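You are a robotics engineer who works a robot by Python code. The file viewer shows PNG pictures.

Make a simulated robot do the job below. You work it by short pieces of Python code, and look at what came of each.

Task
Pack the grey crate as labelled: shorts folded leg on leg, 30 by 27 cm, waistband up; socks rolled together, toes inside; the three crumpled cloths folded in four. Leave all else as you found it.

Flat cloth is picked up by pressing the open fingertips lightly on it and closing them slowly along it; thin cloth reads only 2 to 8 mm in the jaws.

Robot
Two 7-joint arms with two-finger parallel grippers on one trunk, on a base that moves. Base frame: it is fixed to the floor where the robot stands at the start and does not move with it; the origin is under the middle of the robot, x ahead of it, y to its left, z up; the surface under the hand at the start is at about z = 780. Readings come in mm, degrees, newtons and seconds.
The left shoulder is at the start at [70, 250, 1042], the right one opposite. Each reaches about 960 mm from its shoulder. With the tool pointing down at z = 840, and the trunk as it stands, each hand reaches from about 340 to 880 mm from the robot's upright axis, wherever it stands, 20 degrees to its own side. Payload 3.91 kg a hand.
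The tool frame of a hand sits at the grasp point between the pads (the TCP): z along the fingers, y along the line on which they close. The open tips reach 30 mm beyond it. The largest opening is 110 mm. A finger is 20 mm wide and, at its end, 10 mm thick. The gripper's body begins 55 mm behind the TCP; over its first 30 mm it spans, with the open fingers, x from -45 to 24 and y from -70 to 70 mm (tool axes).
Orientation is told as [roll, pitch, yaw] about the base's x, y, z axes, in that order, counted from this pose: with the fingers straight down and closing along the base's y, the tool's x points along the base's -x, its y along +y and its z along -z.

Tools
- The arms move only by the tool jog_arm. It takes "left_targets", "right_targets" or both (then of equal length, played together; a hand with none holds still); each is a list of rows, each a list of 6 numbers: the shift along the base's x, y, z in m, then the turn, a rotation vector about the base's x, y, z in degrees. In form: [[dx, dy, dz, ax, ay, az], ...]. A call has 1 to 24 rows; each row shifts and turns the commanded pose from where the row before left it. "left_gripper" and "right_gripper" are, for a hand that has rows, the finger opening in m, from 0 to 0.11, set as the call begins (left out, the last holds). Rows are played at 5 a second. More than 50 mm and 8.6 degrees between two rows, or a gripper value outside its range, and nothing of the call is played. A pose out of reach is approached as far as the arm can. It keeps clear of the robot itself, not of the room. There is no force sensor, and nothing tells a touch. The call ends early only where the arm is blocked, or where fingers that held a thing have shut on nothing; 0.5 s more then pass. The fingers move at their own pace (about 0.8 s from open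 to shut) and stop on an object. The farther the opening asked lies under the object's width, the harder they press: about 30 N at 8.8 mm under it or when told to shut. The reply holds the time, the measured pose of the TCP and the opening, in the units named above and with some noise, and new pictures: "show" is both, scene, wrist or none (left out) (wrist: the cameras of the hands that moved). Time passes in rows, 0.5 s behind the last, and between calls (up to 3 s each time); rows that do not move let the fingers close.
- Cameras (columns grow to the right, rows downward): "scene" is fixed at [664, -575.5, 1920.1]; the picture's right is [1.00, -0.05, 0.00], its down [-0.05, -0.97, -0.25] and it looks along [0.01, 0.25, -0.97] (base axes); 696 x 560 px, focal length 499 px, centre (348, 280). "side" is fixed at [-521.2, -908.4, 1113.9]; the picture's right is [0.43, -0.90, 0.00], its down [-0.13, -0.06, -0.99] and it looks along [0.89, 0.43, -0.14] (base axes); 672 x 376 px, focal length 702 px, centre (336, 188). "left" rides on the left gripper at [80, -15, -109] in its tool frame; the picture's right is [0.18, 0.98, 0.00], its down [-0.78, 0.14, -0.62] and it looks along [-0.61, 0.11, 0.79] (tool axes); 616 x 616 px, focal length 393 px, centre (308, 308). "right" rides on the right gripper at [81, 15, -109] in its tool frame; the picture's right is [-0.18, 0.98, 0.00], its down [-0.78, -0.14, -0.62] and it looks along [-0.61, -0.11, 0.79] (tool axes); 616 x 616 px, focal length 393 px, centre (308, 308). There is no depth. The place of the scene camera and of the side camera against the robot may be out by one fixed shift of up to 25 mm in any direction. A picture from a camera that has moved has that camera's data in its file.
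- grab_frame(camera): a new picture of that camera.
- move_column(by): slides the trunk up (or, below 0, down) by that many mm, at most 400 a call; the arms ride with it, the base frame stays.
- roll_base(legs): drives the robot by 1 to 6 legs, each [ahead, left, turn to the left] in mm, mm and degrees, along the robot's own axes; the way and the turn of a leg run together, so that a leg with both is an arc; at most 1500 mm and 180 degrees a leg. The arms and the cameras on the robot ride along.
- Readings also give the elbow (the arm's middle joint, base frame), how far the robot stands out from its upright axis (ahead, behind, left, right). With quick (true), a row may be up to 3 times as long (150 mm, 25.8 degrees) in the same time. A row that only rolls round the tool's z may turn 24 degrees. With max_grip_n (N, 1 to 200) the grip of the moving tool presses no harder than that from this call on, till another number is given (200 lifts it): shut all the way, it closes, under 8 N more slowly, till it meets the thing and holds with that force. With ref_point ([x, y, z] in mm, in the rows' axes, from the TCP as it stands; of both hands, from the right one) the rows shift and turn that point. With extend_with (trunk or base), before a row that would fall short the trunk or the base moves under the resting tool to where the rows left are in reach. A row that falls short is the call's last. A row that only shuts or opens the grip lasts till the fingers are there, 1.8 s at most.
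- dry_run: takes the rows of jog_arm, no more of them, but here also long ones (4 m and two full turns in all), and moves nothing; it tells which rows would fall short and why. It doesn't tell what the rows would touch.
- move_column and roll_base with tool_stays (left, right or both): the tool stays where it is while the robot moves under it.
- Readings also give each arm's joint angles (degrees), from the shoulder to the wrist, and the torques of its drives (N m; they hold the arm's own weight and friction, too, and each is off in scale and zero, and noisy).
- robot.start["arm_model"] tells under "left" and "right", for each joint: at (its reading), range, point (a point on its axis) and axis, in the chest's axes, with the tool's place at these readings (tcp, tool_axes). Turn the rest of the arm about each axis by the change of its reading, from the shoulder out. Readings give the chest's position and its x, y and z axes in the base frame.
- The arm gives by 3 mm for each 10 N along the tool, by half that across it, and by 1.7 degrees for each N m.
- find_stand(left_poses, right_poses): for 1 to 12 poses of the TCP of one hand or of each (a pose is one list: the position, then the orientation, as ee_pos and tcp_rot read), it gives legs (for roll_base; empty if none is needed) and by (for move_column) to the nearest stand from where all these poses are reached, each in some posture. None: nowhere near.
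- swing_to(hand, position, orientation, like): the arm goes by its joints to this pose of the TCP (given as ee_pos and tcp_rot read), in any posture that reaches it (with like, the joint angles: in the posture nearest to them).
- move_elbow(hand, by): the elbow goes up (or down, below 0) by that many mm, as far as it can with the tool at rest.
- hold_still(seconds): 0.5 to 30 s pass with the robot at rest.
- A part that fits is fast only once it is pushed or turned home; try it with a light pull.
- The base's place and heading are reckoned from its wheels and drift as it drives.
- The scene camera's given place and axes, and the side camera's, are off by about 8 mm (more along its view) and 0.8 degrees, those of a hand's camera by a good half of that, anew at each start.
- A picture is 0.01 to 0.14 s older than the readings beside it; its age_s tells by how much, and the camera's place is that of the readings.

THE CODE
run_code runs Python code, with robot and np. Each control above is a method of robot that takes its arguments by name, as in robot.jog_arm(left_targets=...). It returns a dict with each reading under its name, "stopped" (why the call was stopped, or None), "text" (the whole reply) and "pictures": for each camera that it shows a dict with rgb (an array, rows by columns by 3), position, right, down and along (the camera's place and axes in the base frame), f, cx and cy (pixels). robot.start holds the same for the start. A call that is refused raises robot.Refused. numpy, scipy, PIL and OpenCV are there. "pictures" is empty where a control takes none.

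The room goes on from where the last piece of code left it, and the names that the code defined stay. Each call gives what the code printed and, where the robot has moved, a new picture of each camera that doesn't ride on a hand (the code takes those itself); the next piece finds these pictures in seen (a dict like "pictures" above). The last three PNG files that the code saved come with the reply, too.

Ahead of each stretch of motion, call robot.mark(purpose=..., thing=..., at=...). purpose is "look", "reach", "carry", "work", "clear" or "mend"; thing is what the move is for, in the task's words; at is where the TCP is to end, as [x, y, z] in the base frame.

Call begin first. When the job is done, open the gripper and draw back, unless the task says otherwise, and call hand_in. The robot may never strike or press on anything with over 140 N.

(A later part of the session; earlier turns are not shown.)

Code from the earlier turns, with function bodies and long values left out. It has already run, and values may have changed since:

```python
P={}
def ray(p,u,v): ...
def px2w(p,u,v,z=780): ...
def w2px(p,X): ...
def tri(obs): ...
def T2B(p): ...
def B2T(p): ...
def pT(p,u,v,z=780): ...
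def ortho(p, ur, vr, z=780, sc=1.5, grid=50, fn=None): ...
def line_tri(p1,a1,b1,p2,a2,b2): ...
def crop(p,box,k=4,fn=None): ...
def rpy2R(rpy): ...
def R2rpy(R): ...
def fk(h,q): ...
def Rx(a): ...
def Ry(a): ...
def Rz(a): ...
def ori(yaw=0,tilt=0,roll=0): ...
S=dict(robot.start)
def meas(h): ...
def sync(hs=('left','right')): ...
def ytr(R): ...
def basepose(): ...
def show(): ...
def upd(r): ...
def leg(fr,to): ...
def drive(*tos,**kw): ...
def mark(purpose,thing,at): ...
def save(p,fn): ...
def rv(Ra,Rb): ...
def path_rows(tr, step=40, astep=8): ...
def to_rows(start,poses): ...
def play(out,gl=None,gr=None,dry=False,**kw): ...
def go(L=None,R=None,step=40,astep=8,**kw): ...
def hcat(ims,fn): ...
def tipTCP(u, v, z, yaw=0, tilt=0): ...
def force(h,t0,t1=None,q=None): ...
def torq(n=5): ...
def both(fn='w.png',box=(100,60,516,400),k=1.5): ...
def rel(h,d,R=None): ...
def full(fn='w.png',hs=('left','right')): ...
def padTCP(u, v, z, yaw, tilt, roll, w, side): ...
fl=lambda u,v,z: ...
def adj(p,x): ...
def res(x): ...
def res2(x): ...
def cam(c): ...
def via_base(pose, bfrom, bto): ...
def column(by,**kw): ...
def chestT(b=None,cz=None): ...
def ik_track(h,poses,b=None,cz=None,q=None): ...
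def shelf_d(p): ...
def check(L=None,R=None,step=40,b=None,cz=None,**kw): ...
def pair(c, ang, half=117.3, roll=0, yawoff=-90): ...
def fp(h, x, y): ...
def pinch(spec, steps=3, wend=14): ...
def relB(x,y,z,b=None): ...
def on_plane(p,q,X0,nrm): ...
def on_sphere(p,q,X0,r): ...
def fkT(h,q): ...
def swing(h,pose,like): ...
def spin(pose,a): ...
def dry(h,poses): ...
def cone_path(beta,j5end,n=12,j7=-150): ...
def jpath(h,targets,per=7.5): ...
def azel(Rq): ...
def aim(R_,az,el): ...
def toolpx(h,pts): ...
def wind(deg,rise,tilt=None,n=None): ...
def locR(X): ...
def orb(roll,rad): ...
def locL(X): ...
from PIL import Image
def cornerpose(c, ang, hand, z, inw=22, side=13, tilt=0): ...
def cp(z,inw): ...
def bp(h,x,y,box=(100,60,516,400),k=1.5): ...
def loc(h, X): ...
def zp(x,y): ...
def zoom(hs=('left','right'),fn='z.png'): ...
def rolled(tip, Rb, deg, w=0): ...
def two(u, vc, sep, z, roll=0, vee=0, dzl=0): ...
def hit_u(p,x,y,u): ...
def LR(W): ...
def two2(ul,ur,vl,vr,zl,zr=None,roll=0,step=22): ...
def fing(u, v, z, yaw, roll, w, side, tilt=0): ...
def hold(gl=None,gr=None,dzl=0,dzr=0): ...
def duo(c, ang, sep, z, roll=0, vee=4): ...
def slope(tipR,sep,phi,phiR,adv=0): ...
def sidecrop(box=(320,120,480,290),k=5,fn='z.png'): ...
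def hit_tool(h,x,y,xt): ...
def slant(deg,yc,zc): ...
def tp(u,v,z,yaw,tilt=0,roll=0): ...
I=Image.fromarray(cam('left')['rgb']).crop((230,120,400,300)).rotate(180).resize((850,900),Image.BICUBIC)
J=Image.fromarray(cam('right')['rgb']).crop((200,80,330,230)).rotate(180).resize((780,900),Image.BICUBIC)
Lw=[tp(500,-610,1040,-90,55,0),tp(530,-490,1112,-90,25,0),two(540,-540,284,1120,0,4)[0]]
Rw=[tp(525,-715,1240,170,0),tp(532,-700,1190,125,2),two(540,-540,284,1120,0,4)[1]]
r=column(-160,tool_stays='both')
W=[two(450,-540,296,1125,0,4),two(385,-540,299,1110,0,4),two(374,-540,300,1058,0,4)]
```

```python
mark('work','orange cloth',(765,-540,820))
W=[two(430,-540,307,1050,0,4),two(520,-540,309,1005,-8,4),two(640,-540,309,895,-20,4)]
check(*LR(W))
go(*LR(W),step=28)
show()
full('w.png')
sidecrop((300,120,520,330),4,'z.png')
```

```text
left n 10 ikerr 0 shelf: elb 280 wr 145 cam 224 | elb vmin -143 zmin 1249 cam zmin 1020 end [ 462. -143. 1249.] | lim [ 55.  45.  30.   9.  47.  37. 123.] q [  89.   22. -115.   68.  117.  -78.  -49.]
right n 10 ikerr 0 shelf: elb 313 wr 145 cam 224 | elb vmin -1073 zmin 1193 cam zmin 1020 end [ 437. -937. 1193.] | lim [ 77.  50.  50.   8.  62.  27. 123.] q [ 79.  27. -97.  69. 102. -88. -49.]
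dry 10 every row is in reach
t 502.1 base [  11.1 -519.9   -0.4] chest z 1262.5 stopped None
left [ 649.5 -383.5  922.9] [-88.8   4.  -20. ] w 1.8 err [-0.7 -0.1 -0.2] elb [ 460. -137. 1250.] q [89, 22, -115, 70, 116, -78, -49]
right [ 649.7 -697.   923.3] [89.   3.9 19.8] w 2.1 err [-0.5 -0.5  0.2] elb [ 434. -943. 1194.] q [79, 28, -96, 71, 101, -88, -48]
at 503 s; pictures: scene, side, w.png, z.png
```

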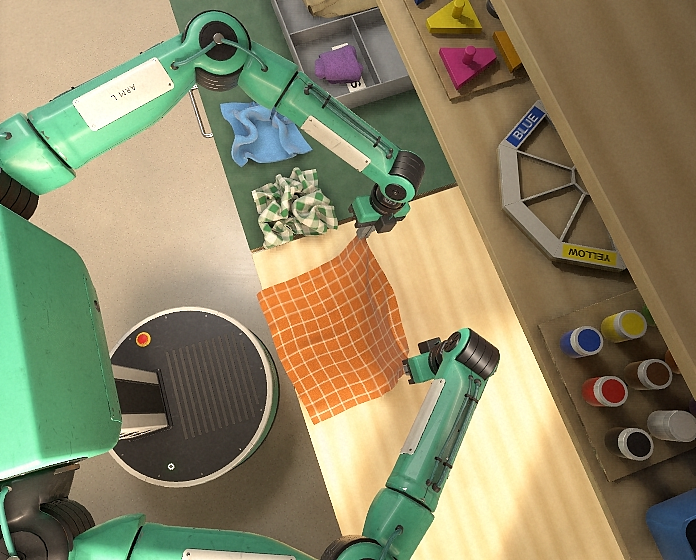

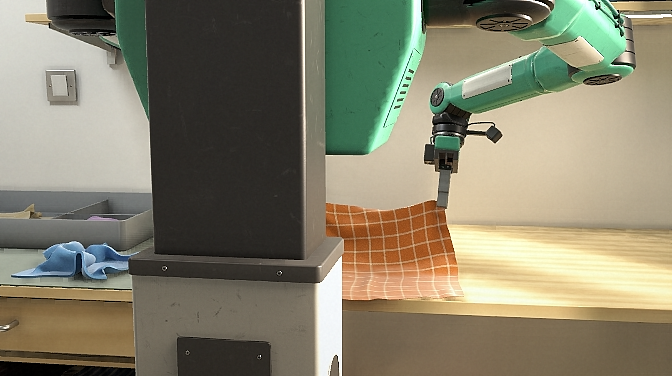

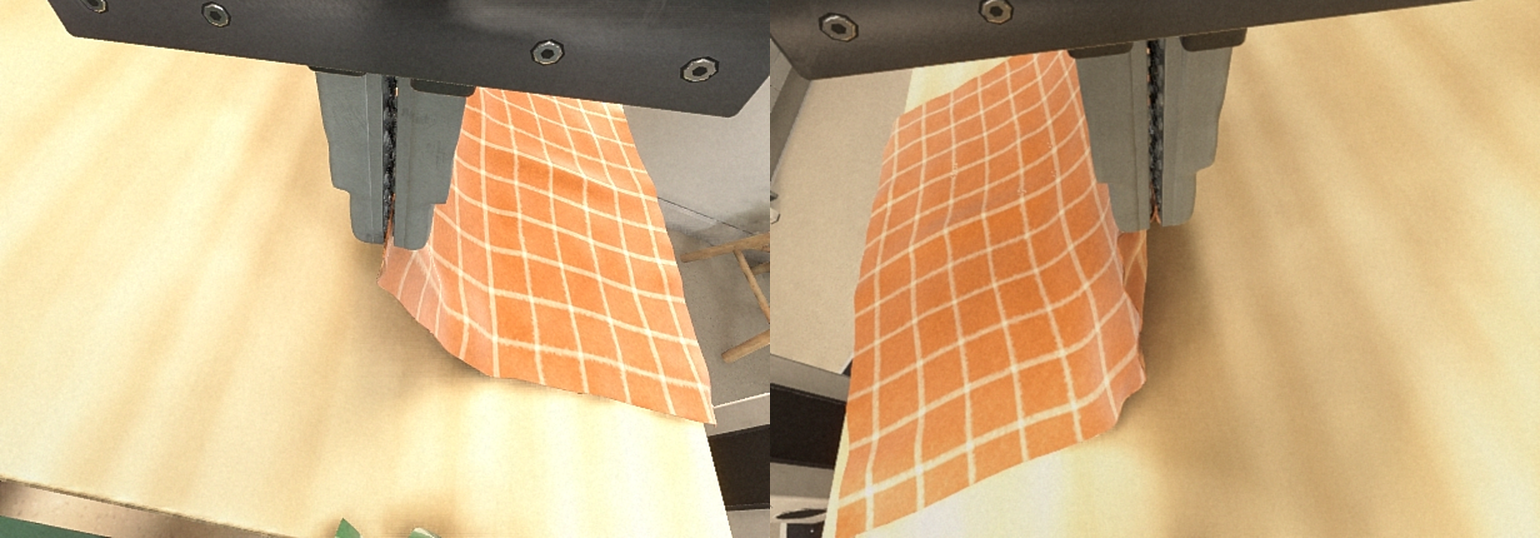

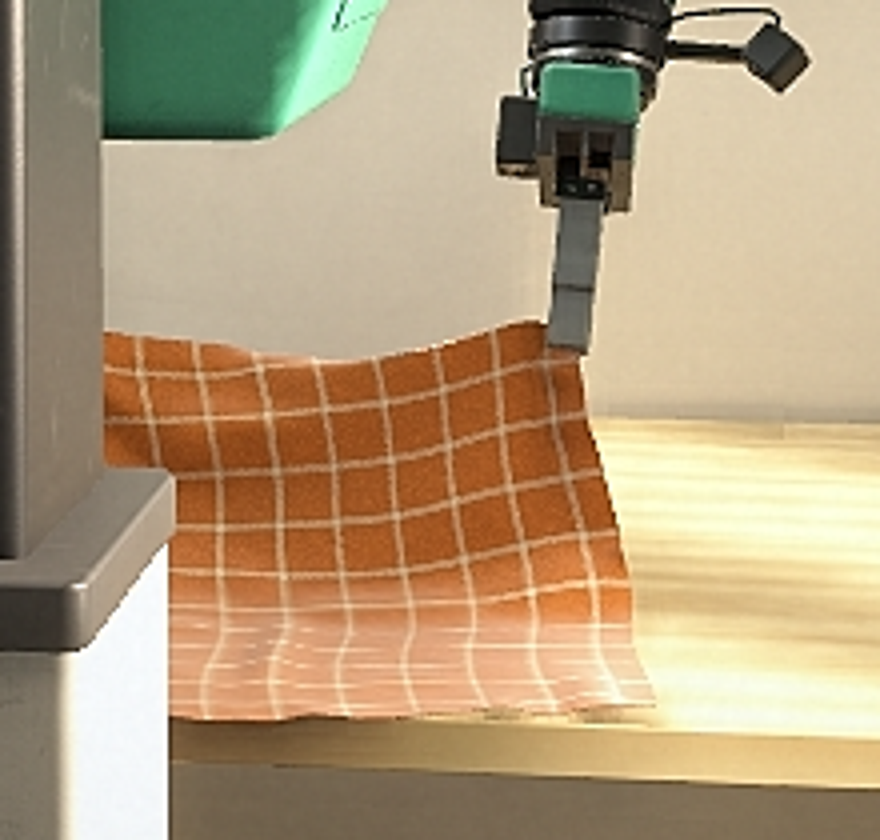

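```python
for W in ([two(690,-540,311,840,-20,4),two(735,-540,312,796,-18,4),two(765,-540,312,812,-5,4)],[two(690,-540,311,840,-16,4),two(738,-540,312,796,-12,4),two(770,-540,312,808,0,4)]):
    print(check(*LR(W))['text'])
ortho(cam('scene'),(350,800),(-760,-300),778,2,50,'z.png')
```

```text
left n 6 ikerr 0 shelf: elb 277 wr 188 cam 271 | elb vmin -318 zmin 1130 cam zmin 923 end [ 473. -233. 1179.] | lim [85. 19. 31.  5. 47. 29. 92.] q [  79.    8. -116.   36.  113.  -68.  -66.]
right n 6 ikerr 0 shelf: elb 304 wr 188 cam 271 | elb vmin -910 zmin 1130 cam zmin 923 end [ 458. -839. 1152.] | lim [93. 24. 49.  9. 63. 27. 92.] q [ 74.  12. -98.  36.  96. -74. -67.]
dry 6 every row is in reach
every row is in reach
left n 6 ikerr 0 shelf: elb 277 wr 186 cam 270 | elb vmin -243 zmin 1161 cam zmin 926 end [ 472. -215. 1185.] | lim [ 84.  30.  31.  30.  49.  38. 104.] q [  80.   11. -116.   42.  109.  -62.  -61.]
right n 6 ikerr 0 shelf: elb 309 wr 186 cam 270 | elb vmin -917 zmin 1138 cam zmin 926 end [ 454. -859. 1152.] | lim [ 93.  34.  49.  31.  65.  29. 103.] q [ 74.  15. -98.  43.  92. -69. -63.]
dry 6 every row is in reach
every row is in reach
at 503 s; pictures: scene, side, z.png
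```

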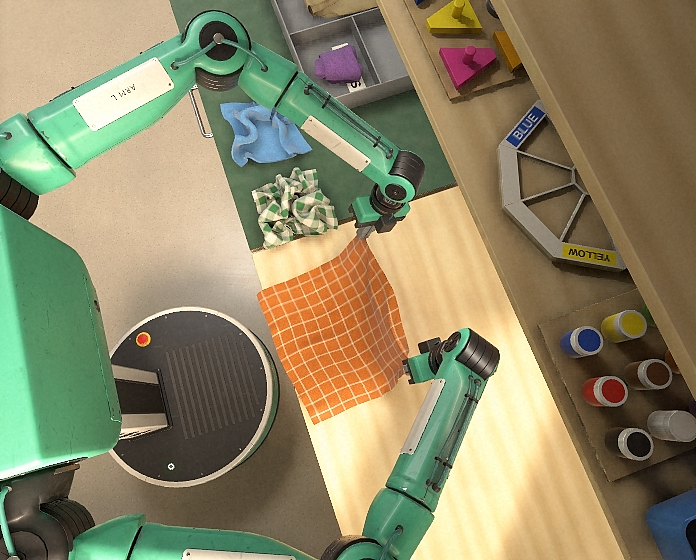

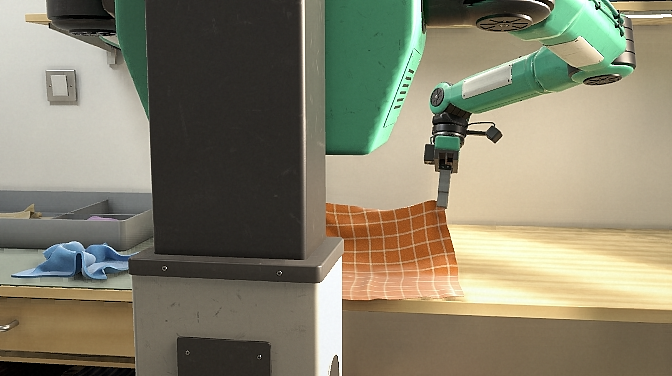

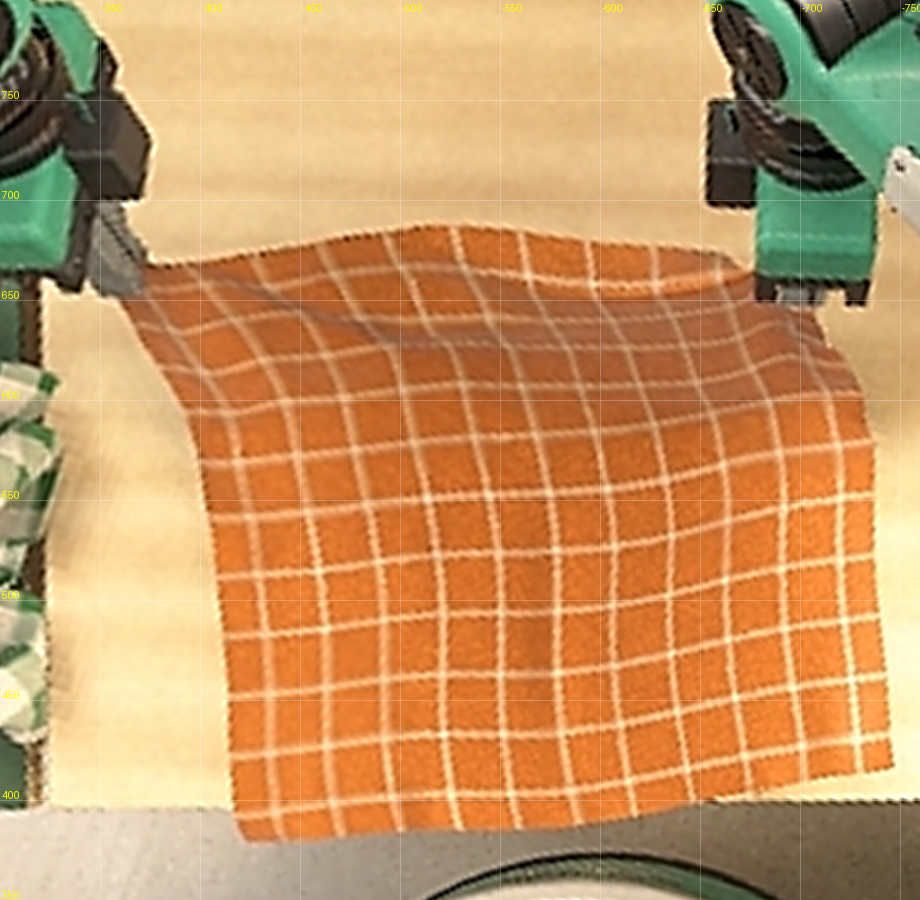

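```python
def tv(ul,ur,z,roll,sep=312,vc=-540): return [two(ul,vc,sep,z,roll,4)[0],two(ur,vc,sep,z,roll,4)[1]]
W=[tv(698,690,842,-16),tv(748,736,796,-12)]
go(*LR(W),step=22)
full('w.png')
ortho(cam('scene'),(350,800),(-760,-300),778,2,50,'z.png')
```

```text
at 505 s; pictures: scene, side, w.png, z.png
```

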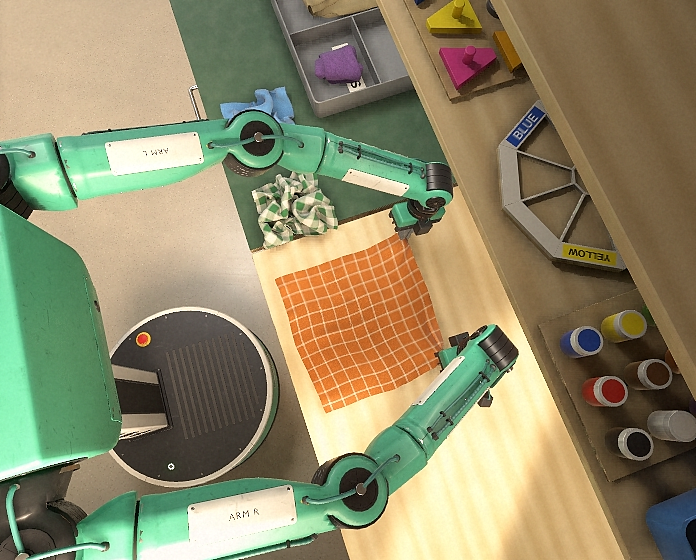

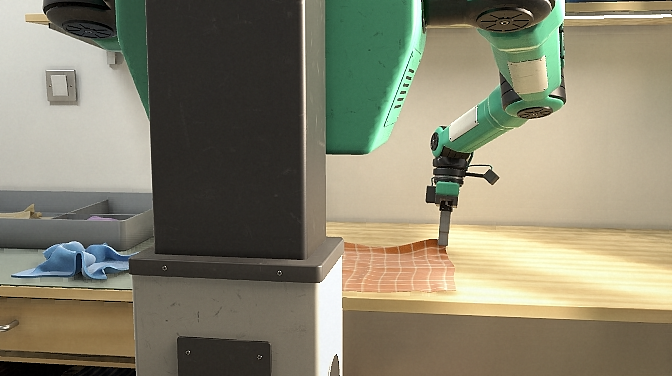

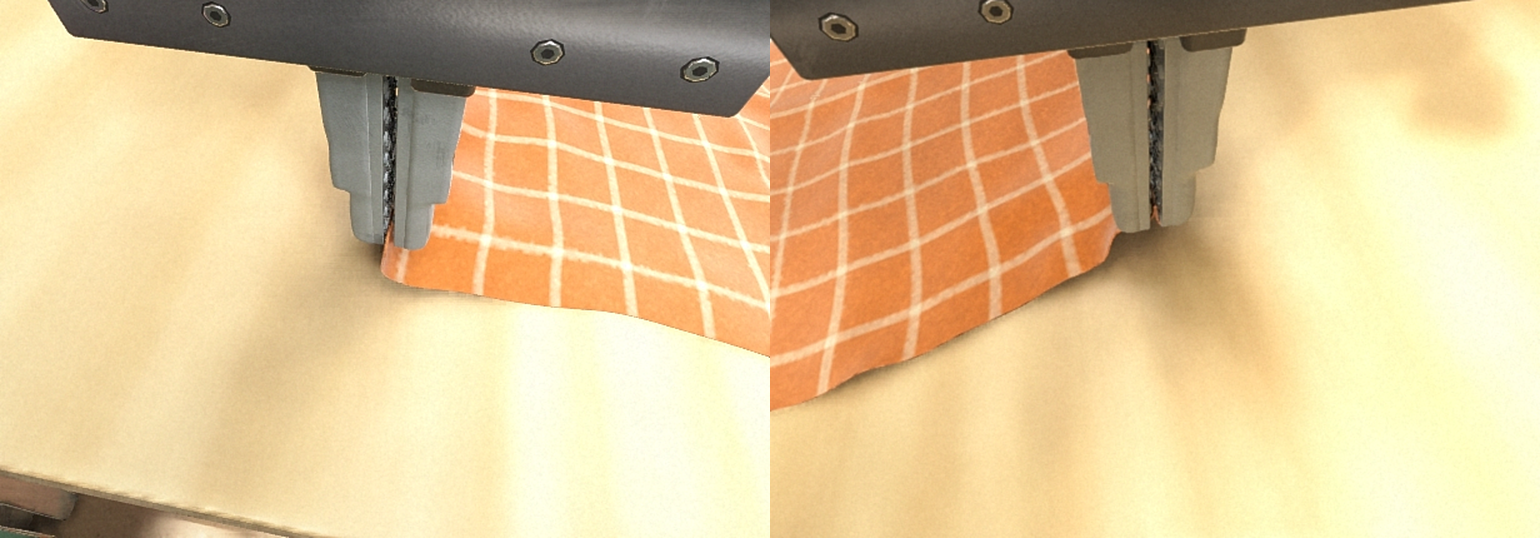

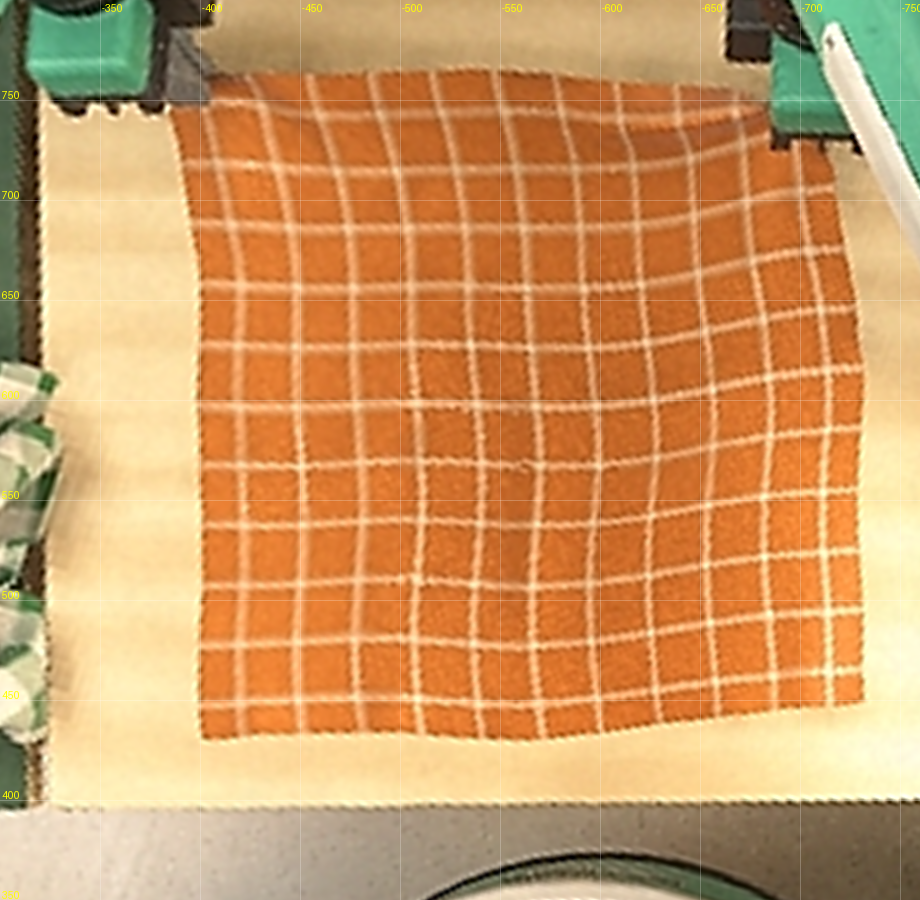

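```python
mark('clear','orange cloth',(770,-540,850))
go(*LR([tv(757,738,796,-10)]),gl=14,gr=14)
go(*LR([tv(775,758,808,-4),tv(778,764,835,0)]),step=20)
mark('reach','orange cloth',(600,-550,835))
go([tp(700,-400,850,-90),tipTCP(594,-421,800,-90,0)],[tp(700,-690,850,90),tipTCP(606,-684,800,93,0)],gl=48,gr=48)
show()
full('w.png')
ortho(cam('scene'),(350,800),(-760,-300),778,2,50,'z.png')
```

```text
t 510.9 base [  11.1 -519.9   -0.4] chest z 1262.8 stopped None
left [ 593.1 -421.9  830.1] [-90.1   0.3  -0.1] w 47.7 err [-0.9 -0.9  0.1] elb [ 464. -149. 1243.] q [89, 20, -126, 88, 90, -53, -21]
right [ 606.6 -685.5  829.6] [93.1 -0.  -0.2] w 48.2 err [ 0.6 -1.5 -0.4] elb [ 416. -968. 1175.] q [76, 32, -106, 88, 78, -66, -33]
at 511 s; pictures: scene, side, w.png, z.png
```

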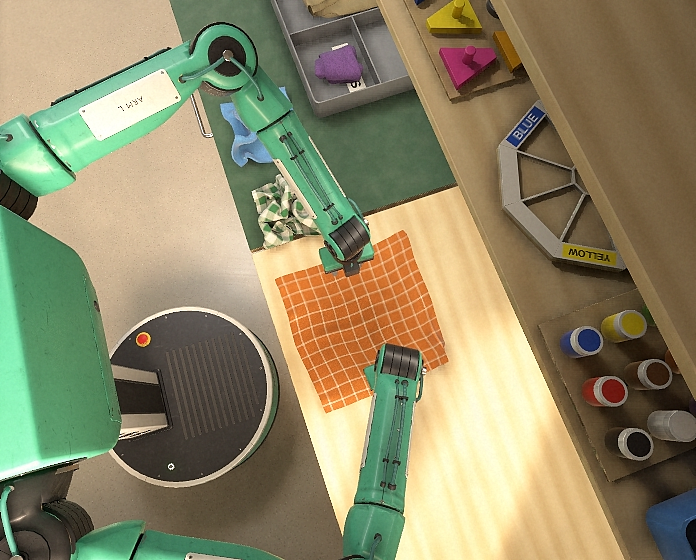

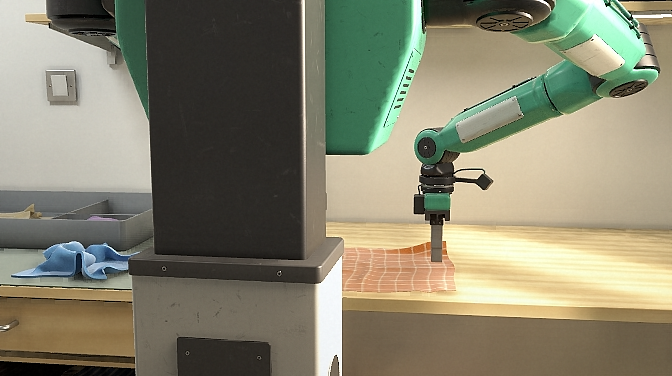

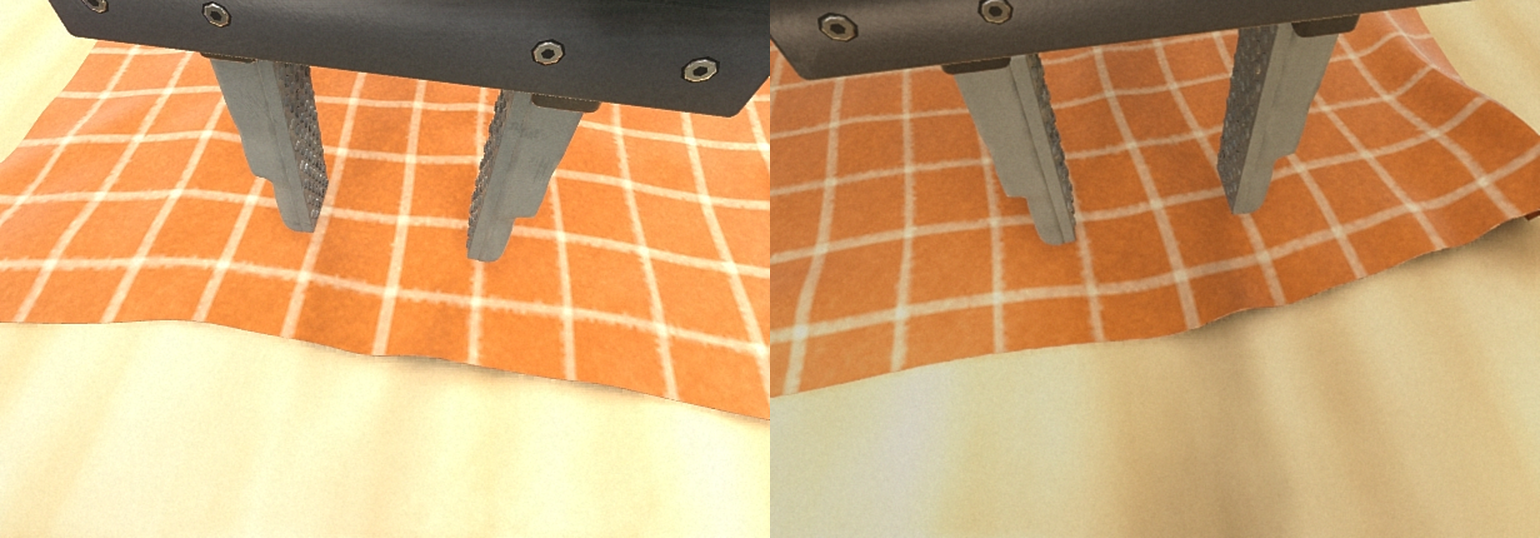

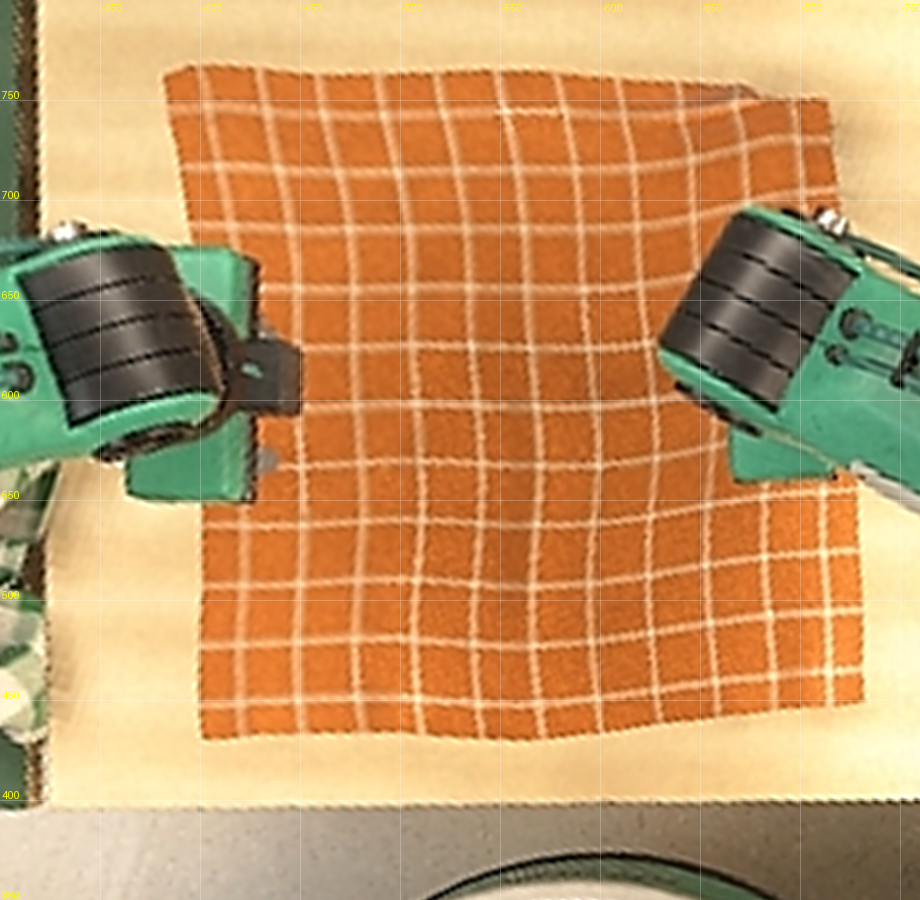

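```python
for h,pts in (('left',[(392,288),(404,219),(411,157),(382,354)]),('right',[(1178,275),(1155,205),(1135,145),(1193,326)])):
    for x,y in pts: print(h,pT(P[h],*fp(h,x,y),780).round(1))
hcat([ortho(P['left'],(420,780),(-560,-350),780,2.4,25),ortho(P['right'],(420,780),(-760,-550),780,2.4,25)],'z.png')
```

```text
left [ 591.2 -406.2  780. ]
left [ 591.3 -433.3  780. ]
left [ 593.  -462.4  780. ]
left [ 590.7 -384.6  780. ]
right [ 612.9 -704.5  780. ]
right [ 608.6 -675.5  780. ]
right [ 604.  -645.4  780. ]
right [ 615.  -722.3  780. ]
at 511 s; pictures: z.png
```

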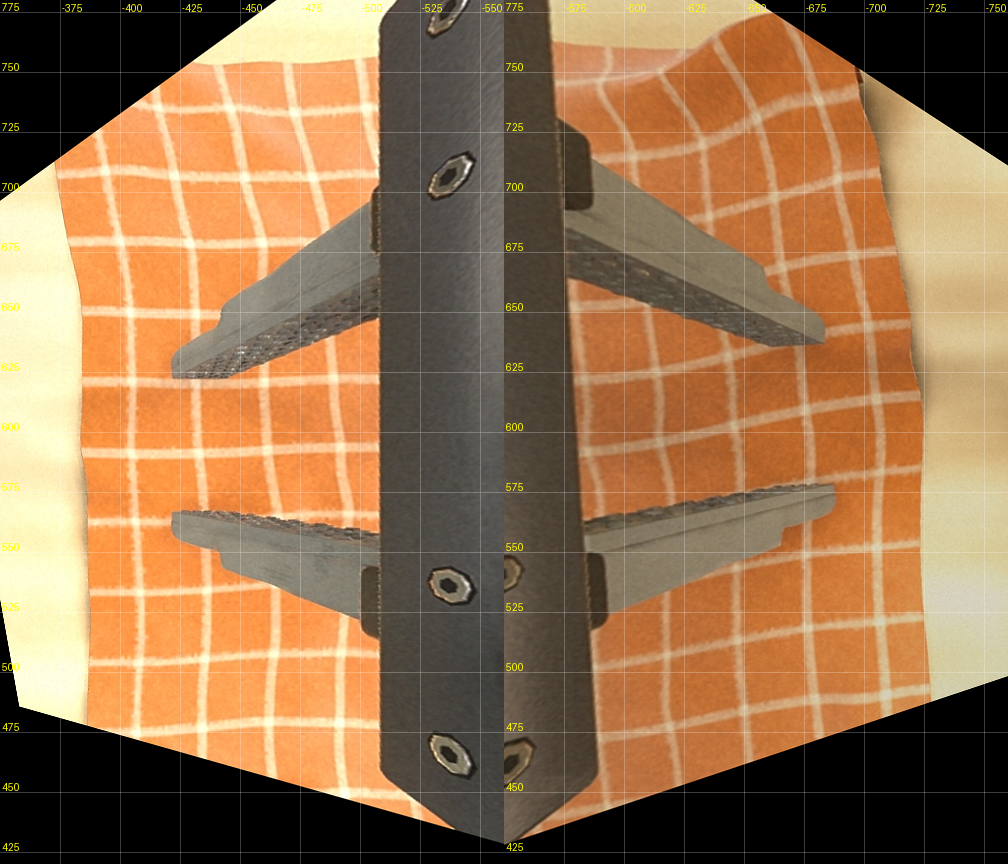

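```python
mark('reach','orange cloth',(600,-550,807))
go([tipTCP(591.5,-420,785,-90,0),tipTCP(591.5,-420,777.0,-90,0)+(8,)],[tipTCP(609.6,-685,785,97,0),tipTCP(609.6,-685,778.0,97,0)+(8,)],step=15)
hold(32,32)
hold(18,18)
show()
both('w.png')
```

```text
t 514.3 base [  11.1 -519.9   -0.4] chest z 1262.7 stopped None
left [ 591.  -421.5  808.5] [-90.2  -0.   -0.1] w 18.1 err [-0.5 -1.5  1.5] elb [ 465. -155. 1227.] q [86, 19, -126, 86, 88, -52, -21]
right [ 610.9 -686.5  808.9] [97.3  0.1 -0.1] w 17.9 err [ 1.3 -1.5  0.9] elb [ 418. -961. 1163.] q [74, 31, -107, 85, 77, -64, -38]
at 514 s; pictures: scene, side, w.png
```

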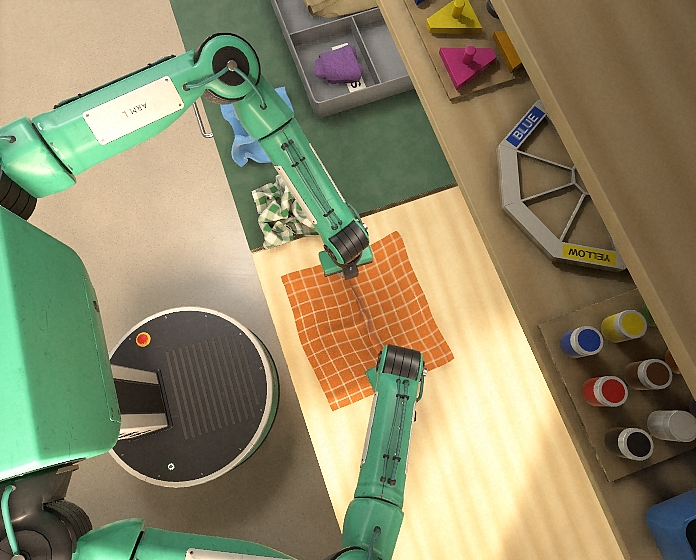

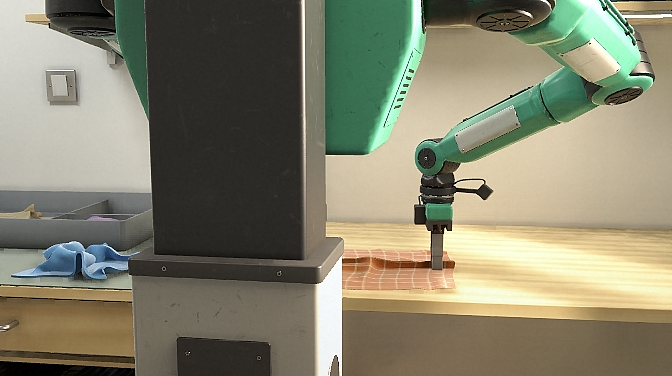

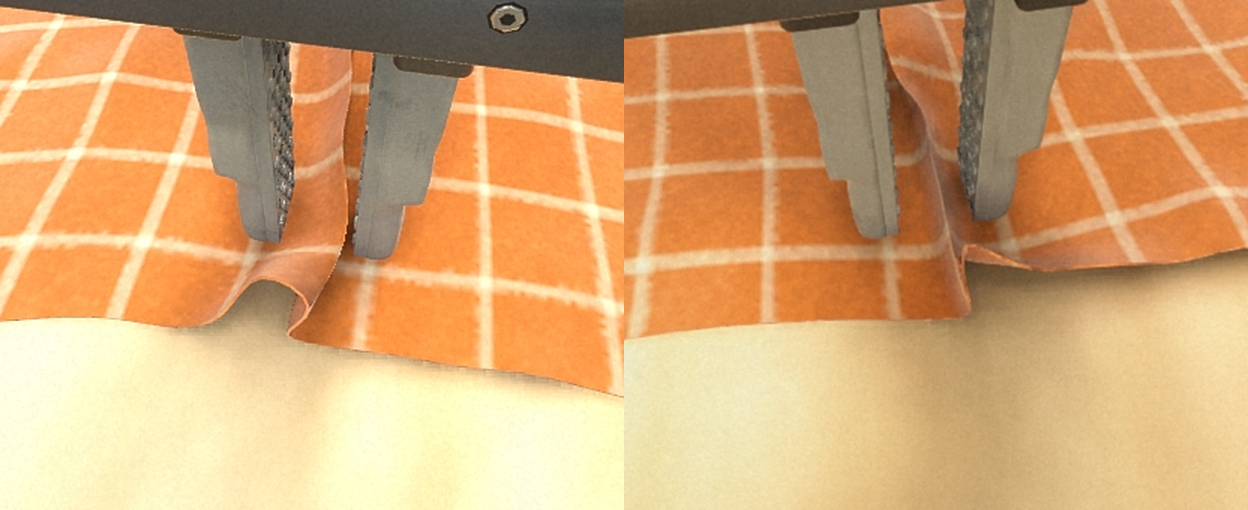

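```python
hold(0,0)
show()
print(S['left_grip_width'],S['right_grip_width'])
if S['left_grip_width']>1.2 and S['right_grip_width']>1.2:
    mark('work','orange cloth',(560,-552,1000))
    go([tp(593,-420,810,-90),tp(590,-420,880,-90,2),tp(560,-419.5,970,-90,3)],[tp(607,-685,810,95),tp(596,-685,880,91,2),tp(560,-685.5,970,90,3)],step=22)
    show()
full('w.png')
sidecrop((300,120,520,330),4,'z.png')
```

```text
t 519.5 base [  11.1 -519.9   -0.4] chest z 1262.7 stopped None
left [ 591.5 -421.6  808.6] [-90.3  -0.1  -0.1] w 1.9 err [-0.  -1.6  1.6] elb [ 465. -155. 1227.] q [86, 19, -126, 86, 88, -52, -21]
right [ 611.4 -686.4  808.9] [97.4  0.2 -0.1] w 1.9 err [ 1.8 -1.4  0.9] elb [ 418. -961. 1163.] q [74, 31, -107, 85, 77, -64, -39]
1.9 1.9
t 522.7 base [  11.1 -519.9   -0.4] chest z 1262.2 stopped None
left [ 558.5 -418.8  999.2] [-90.3   3.1   0. ] w 1.9 err [-1.5 -0.8 -0.8] elb [ 432.  -92. 1342.] q [104, 29, -119, 106, 98, -62, -18]
right [ 560.8 -688.   999.8] [90.3  2.8 -0.2] w 1.9 err [ 0.8 -0.9 -0.2] elb [  390. -1022.  1256.] q [90, 42, -100, 108, 87, -78, -24]
at 524 s; pictures: scene, side, w.png, z.png
```

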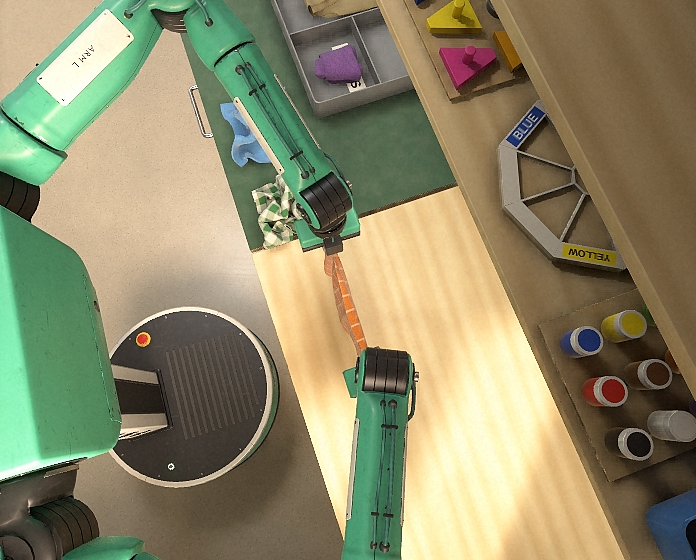

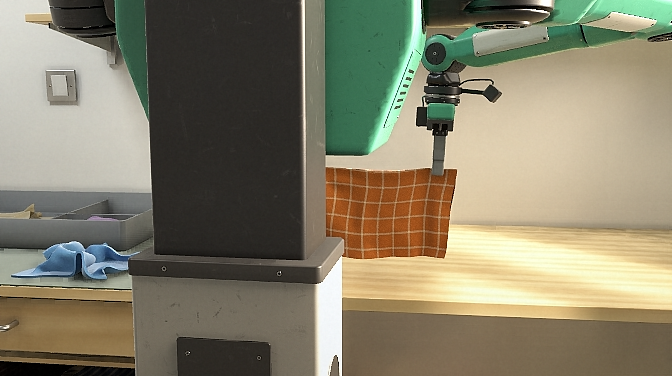

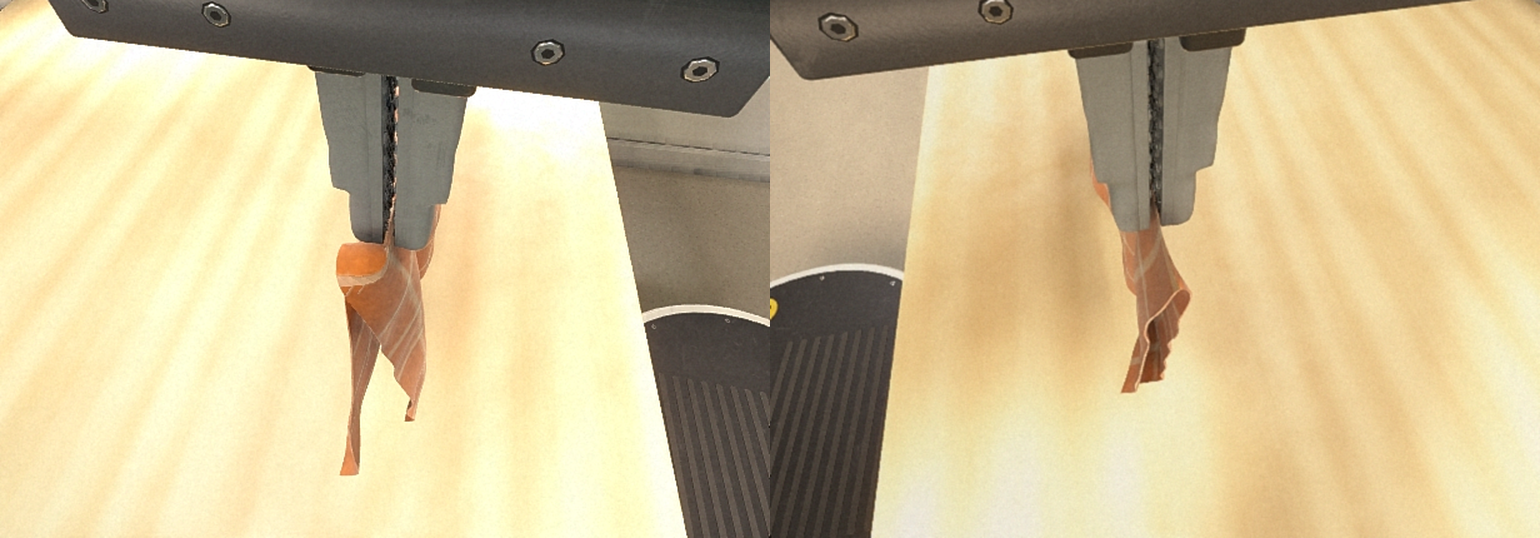

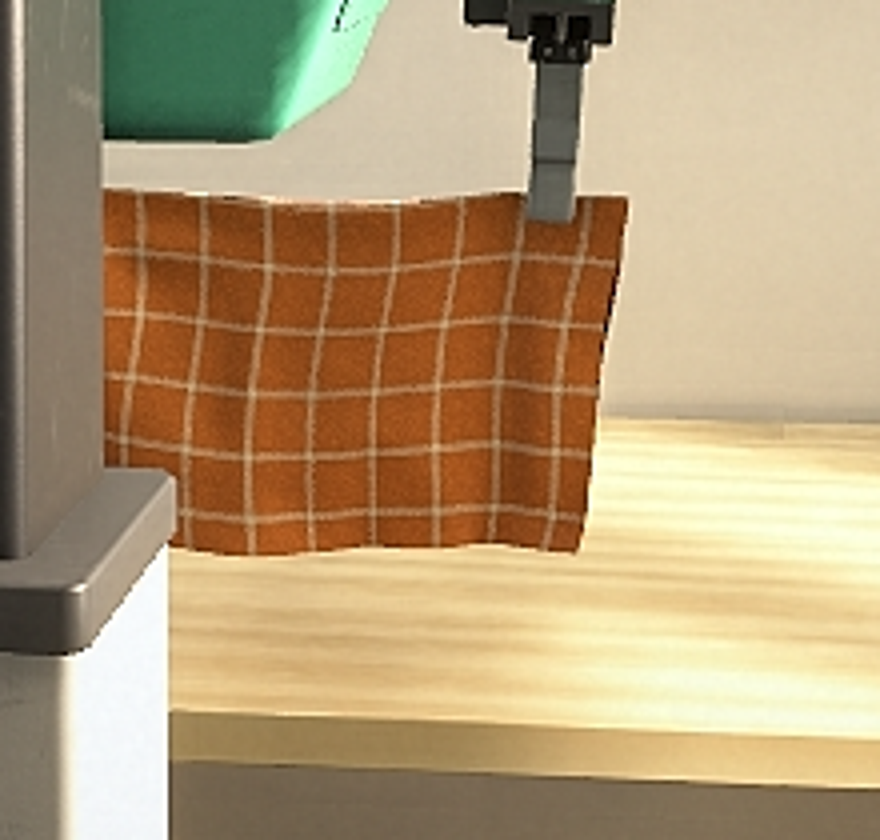

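```python
for h,pts in (('left',[(345,474),(358,473),(412,420)]),('right',[(1122,392),(1163,380)])):
    for x,y in pts: print(h,[pT(P[h],*fp(h,x,y),z).round(1) for z in (812,820)])
I=Image.fromarray(P['left']['rgb']).crop((250,40,380,260)).rotate(180).resize((585,990),Image.BICUBIC)
J=Image.fromarray(P['right']['rgb']).crop((250,90,380,310)).rotate(180).resize((585,990),Image.BICUBIC)
hcat([I,J],'z.png')
```

```text
left [array([ 571.7, -368.3,  812. ]), array([ 571.1, -367.3,  820. ])]
left [array([ 565.4, -369.9,  812. ]), array([ 564.9, -368.8,  820. ])]
left [array([ 542.1, -398.2,  812. ]), array([ 542.2, -396.4,  820. ])]
right [array([ 539.9, -701.3,  812. ]), array([ 540. , -703.5,  820. ])]
right [array([ 563.4, -699.2,  812. ]), array([ 562.9, -701.4,  820. ])]
at 524 s; pictures: z.png
```

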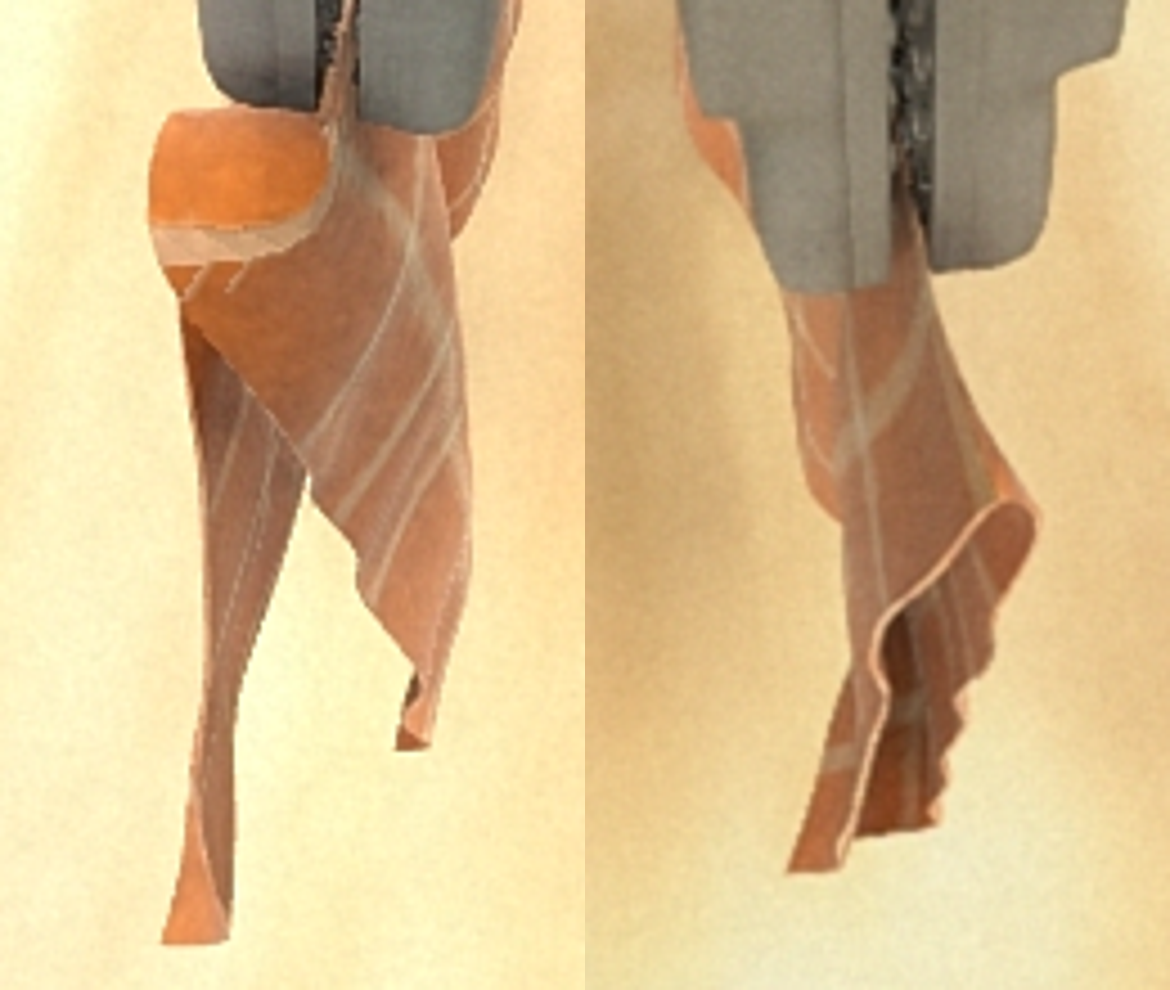

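```python
def t2(u,z,roll=0,vc=-552.5,sep=267,vee=3): return two(u,vc,sep,z,roll,vee)
mark('work','orange cloth',(560,-552,865))
W=[t2(440,968),t2(380,955),t2(374,893)]
go(*LR(W),step=35)
both('z.png')
W=[t2(470,885),t2(560,836,-15)]
go(*LR(W),step=24)
show()
full('w.png')
ortho(cam('scene'),(350,800),(-760,-300),778,2,50,'s.png')
```

```text
t 530.1 base [  11.1 -519.9   -0.4] chest z 1262.5 stopped None
left [ 566.4 -417.4  865.3] [-89.6   3.2 -14.9] w 1.9 err [-1.3  0.   0.4] elb [ 458. -131. 1245.] q [89, 23, -121, 87, 107, -63, -34]
right [ 568.  -688.5  864.5] [89.6  3.3 14.5] w 1.9 err [ 0.2 -0.9 -0.4] elb [ 412. -980. 1187.] q [78, 34, -104, 89, 94, -74, -37]
at 530 s; pictures: scene, side, z.png, w.png, s.png
```

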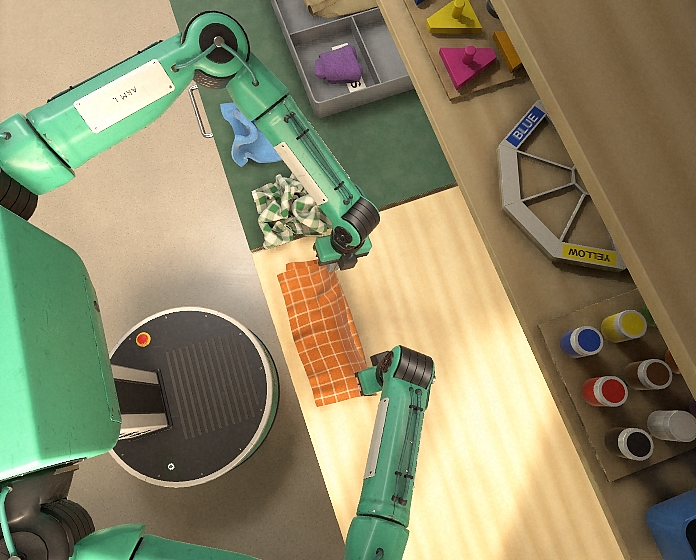

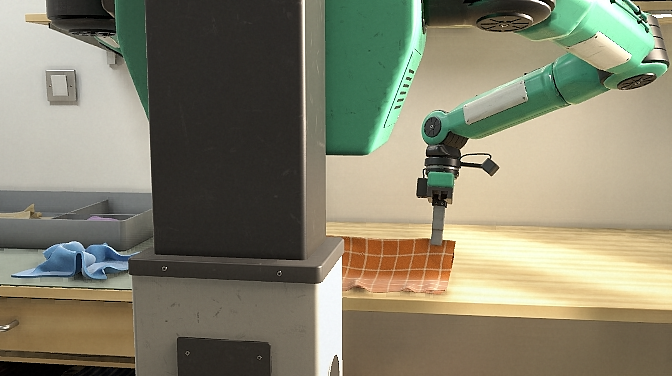

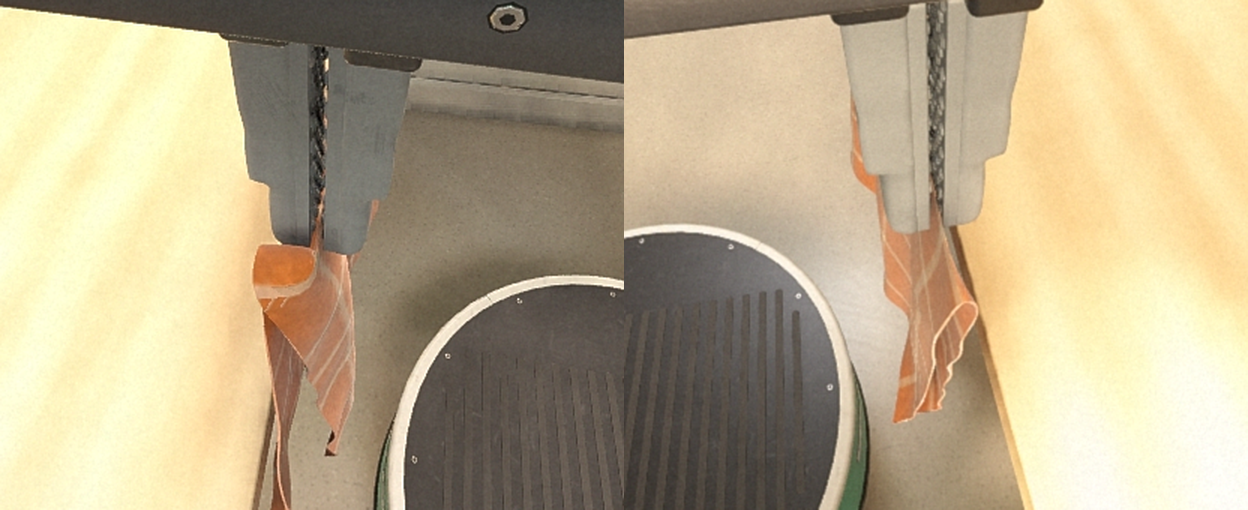

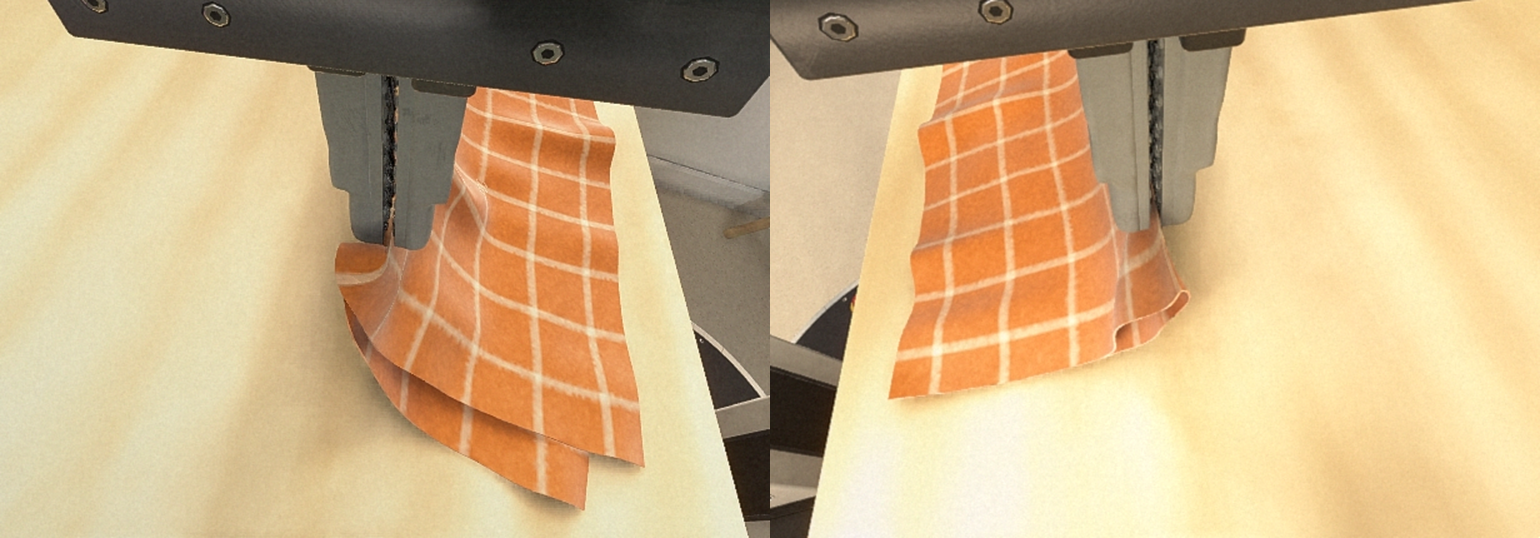

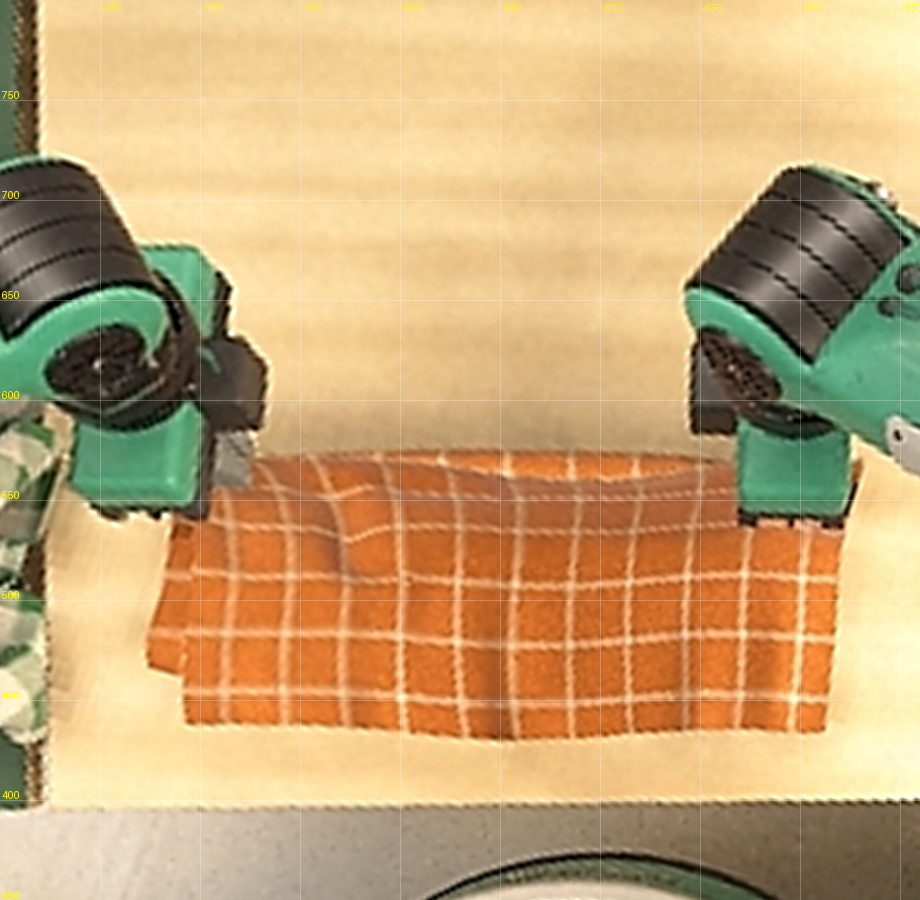

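```python
go(*LR([t2(590,812,-24,vc=-556),t2(618,792,-30,vc=-561)]),step=18)
both('z.png')
mark('clear','orange cloth',(660,-561,860))
go(*LR([t2(624,792,-30,vc=-562)]),gl=14,gr=14)
go(*LR([t2(642,800,-30,vc=-563),t2(660,825,-20,vc=-563)]),step=16)
show()
full('w.png')
ortho(cam('scene'),(350,800),(-760,-300),778,2,50,'s.png')
```

```text
t 535.2 base [  11.1 -519.9   -0.4] chest z 1262.4 stopped None
left [ 669.  -428.1  853.3] [-89.2   3.1 -20.1] w 14.1 err [-1.2 -0.2  0.1] elb [ 473. -206. 1200.] q [82, 12, -116, 55, 116, -76, -53]
right [ 670.2 -698.7  852.7] [89.3  2.6 19.8] w 14.1 err [-0.1 -0.6 -0.5] elb [ 446. -903. 1170.] q [76, 22, -102, 59, 102, -83, -55]
at 535 s; pictures: scene, side, z.png, w.png, s.png
```

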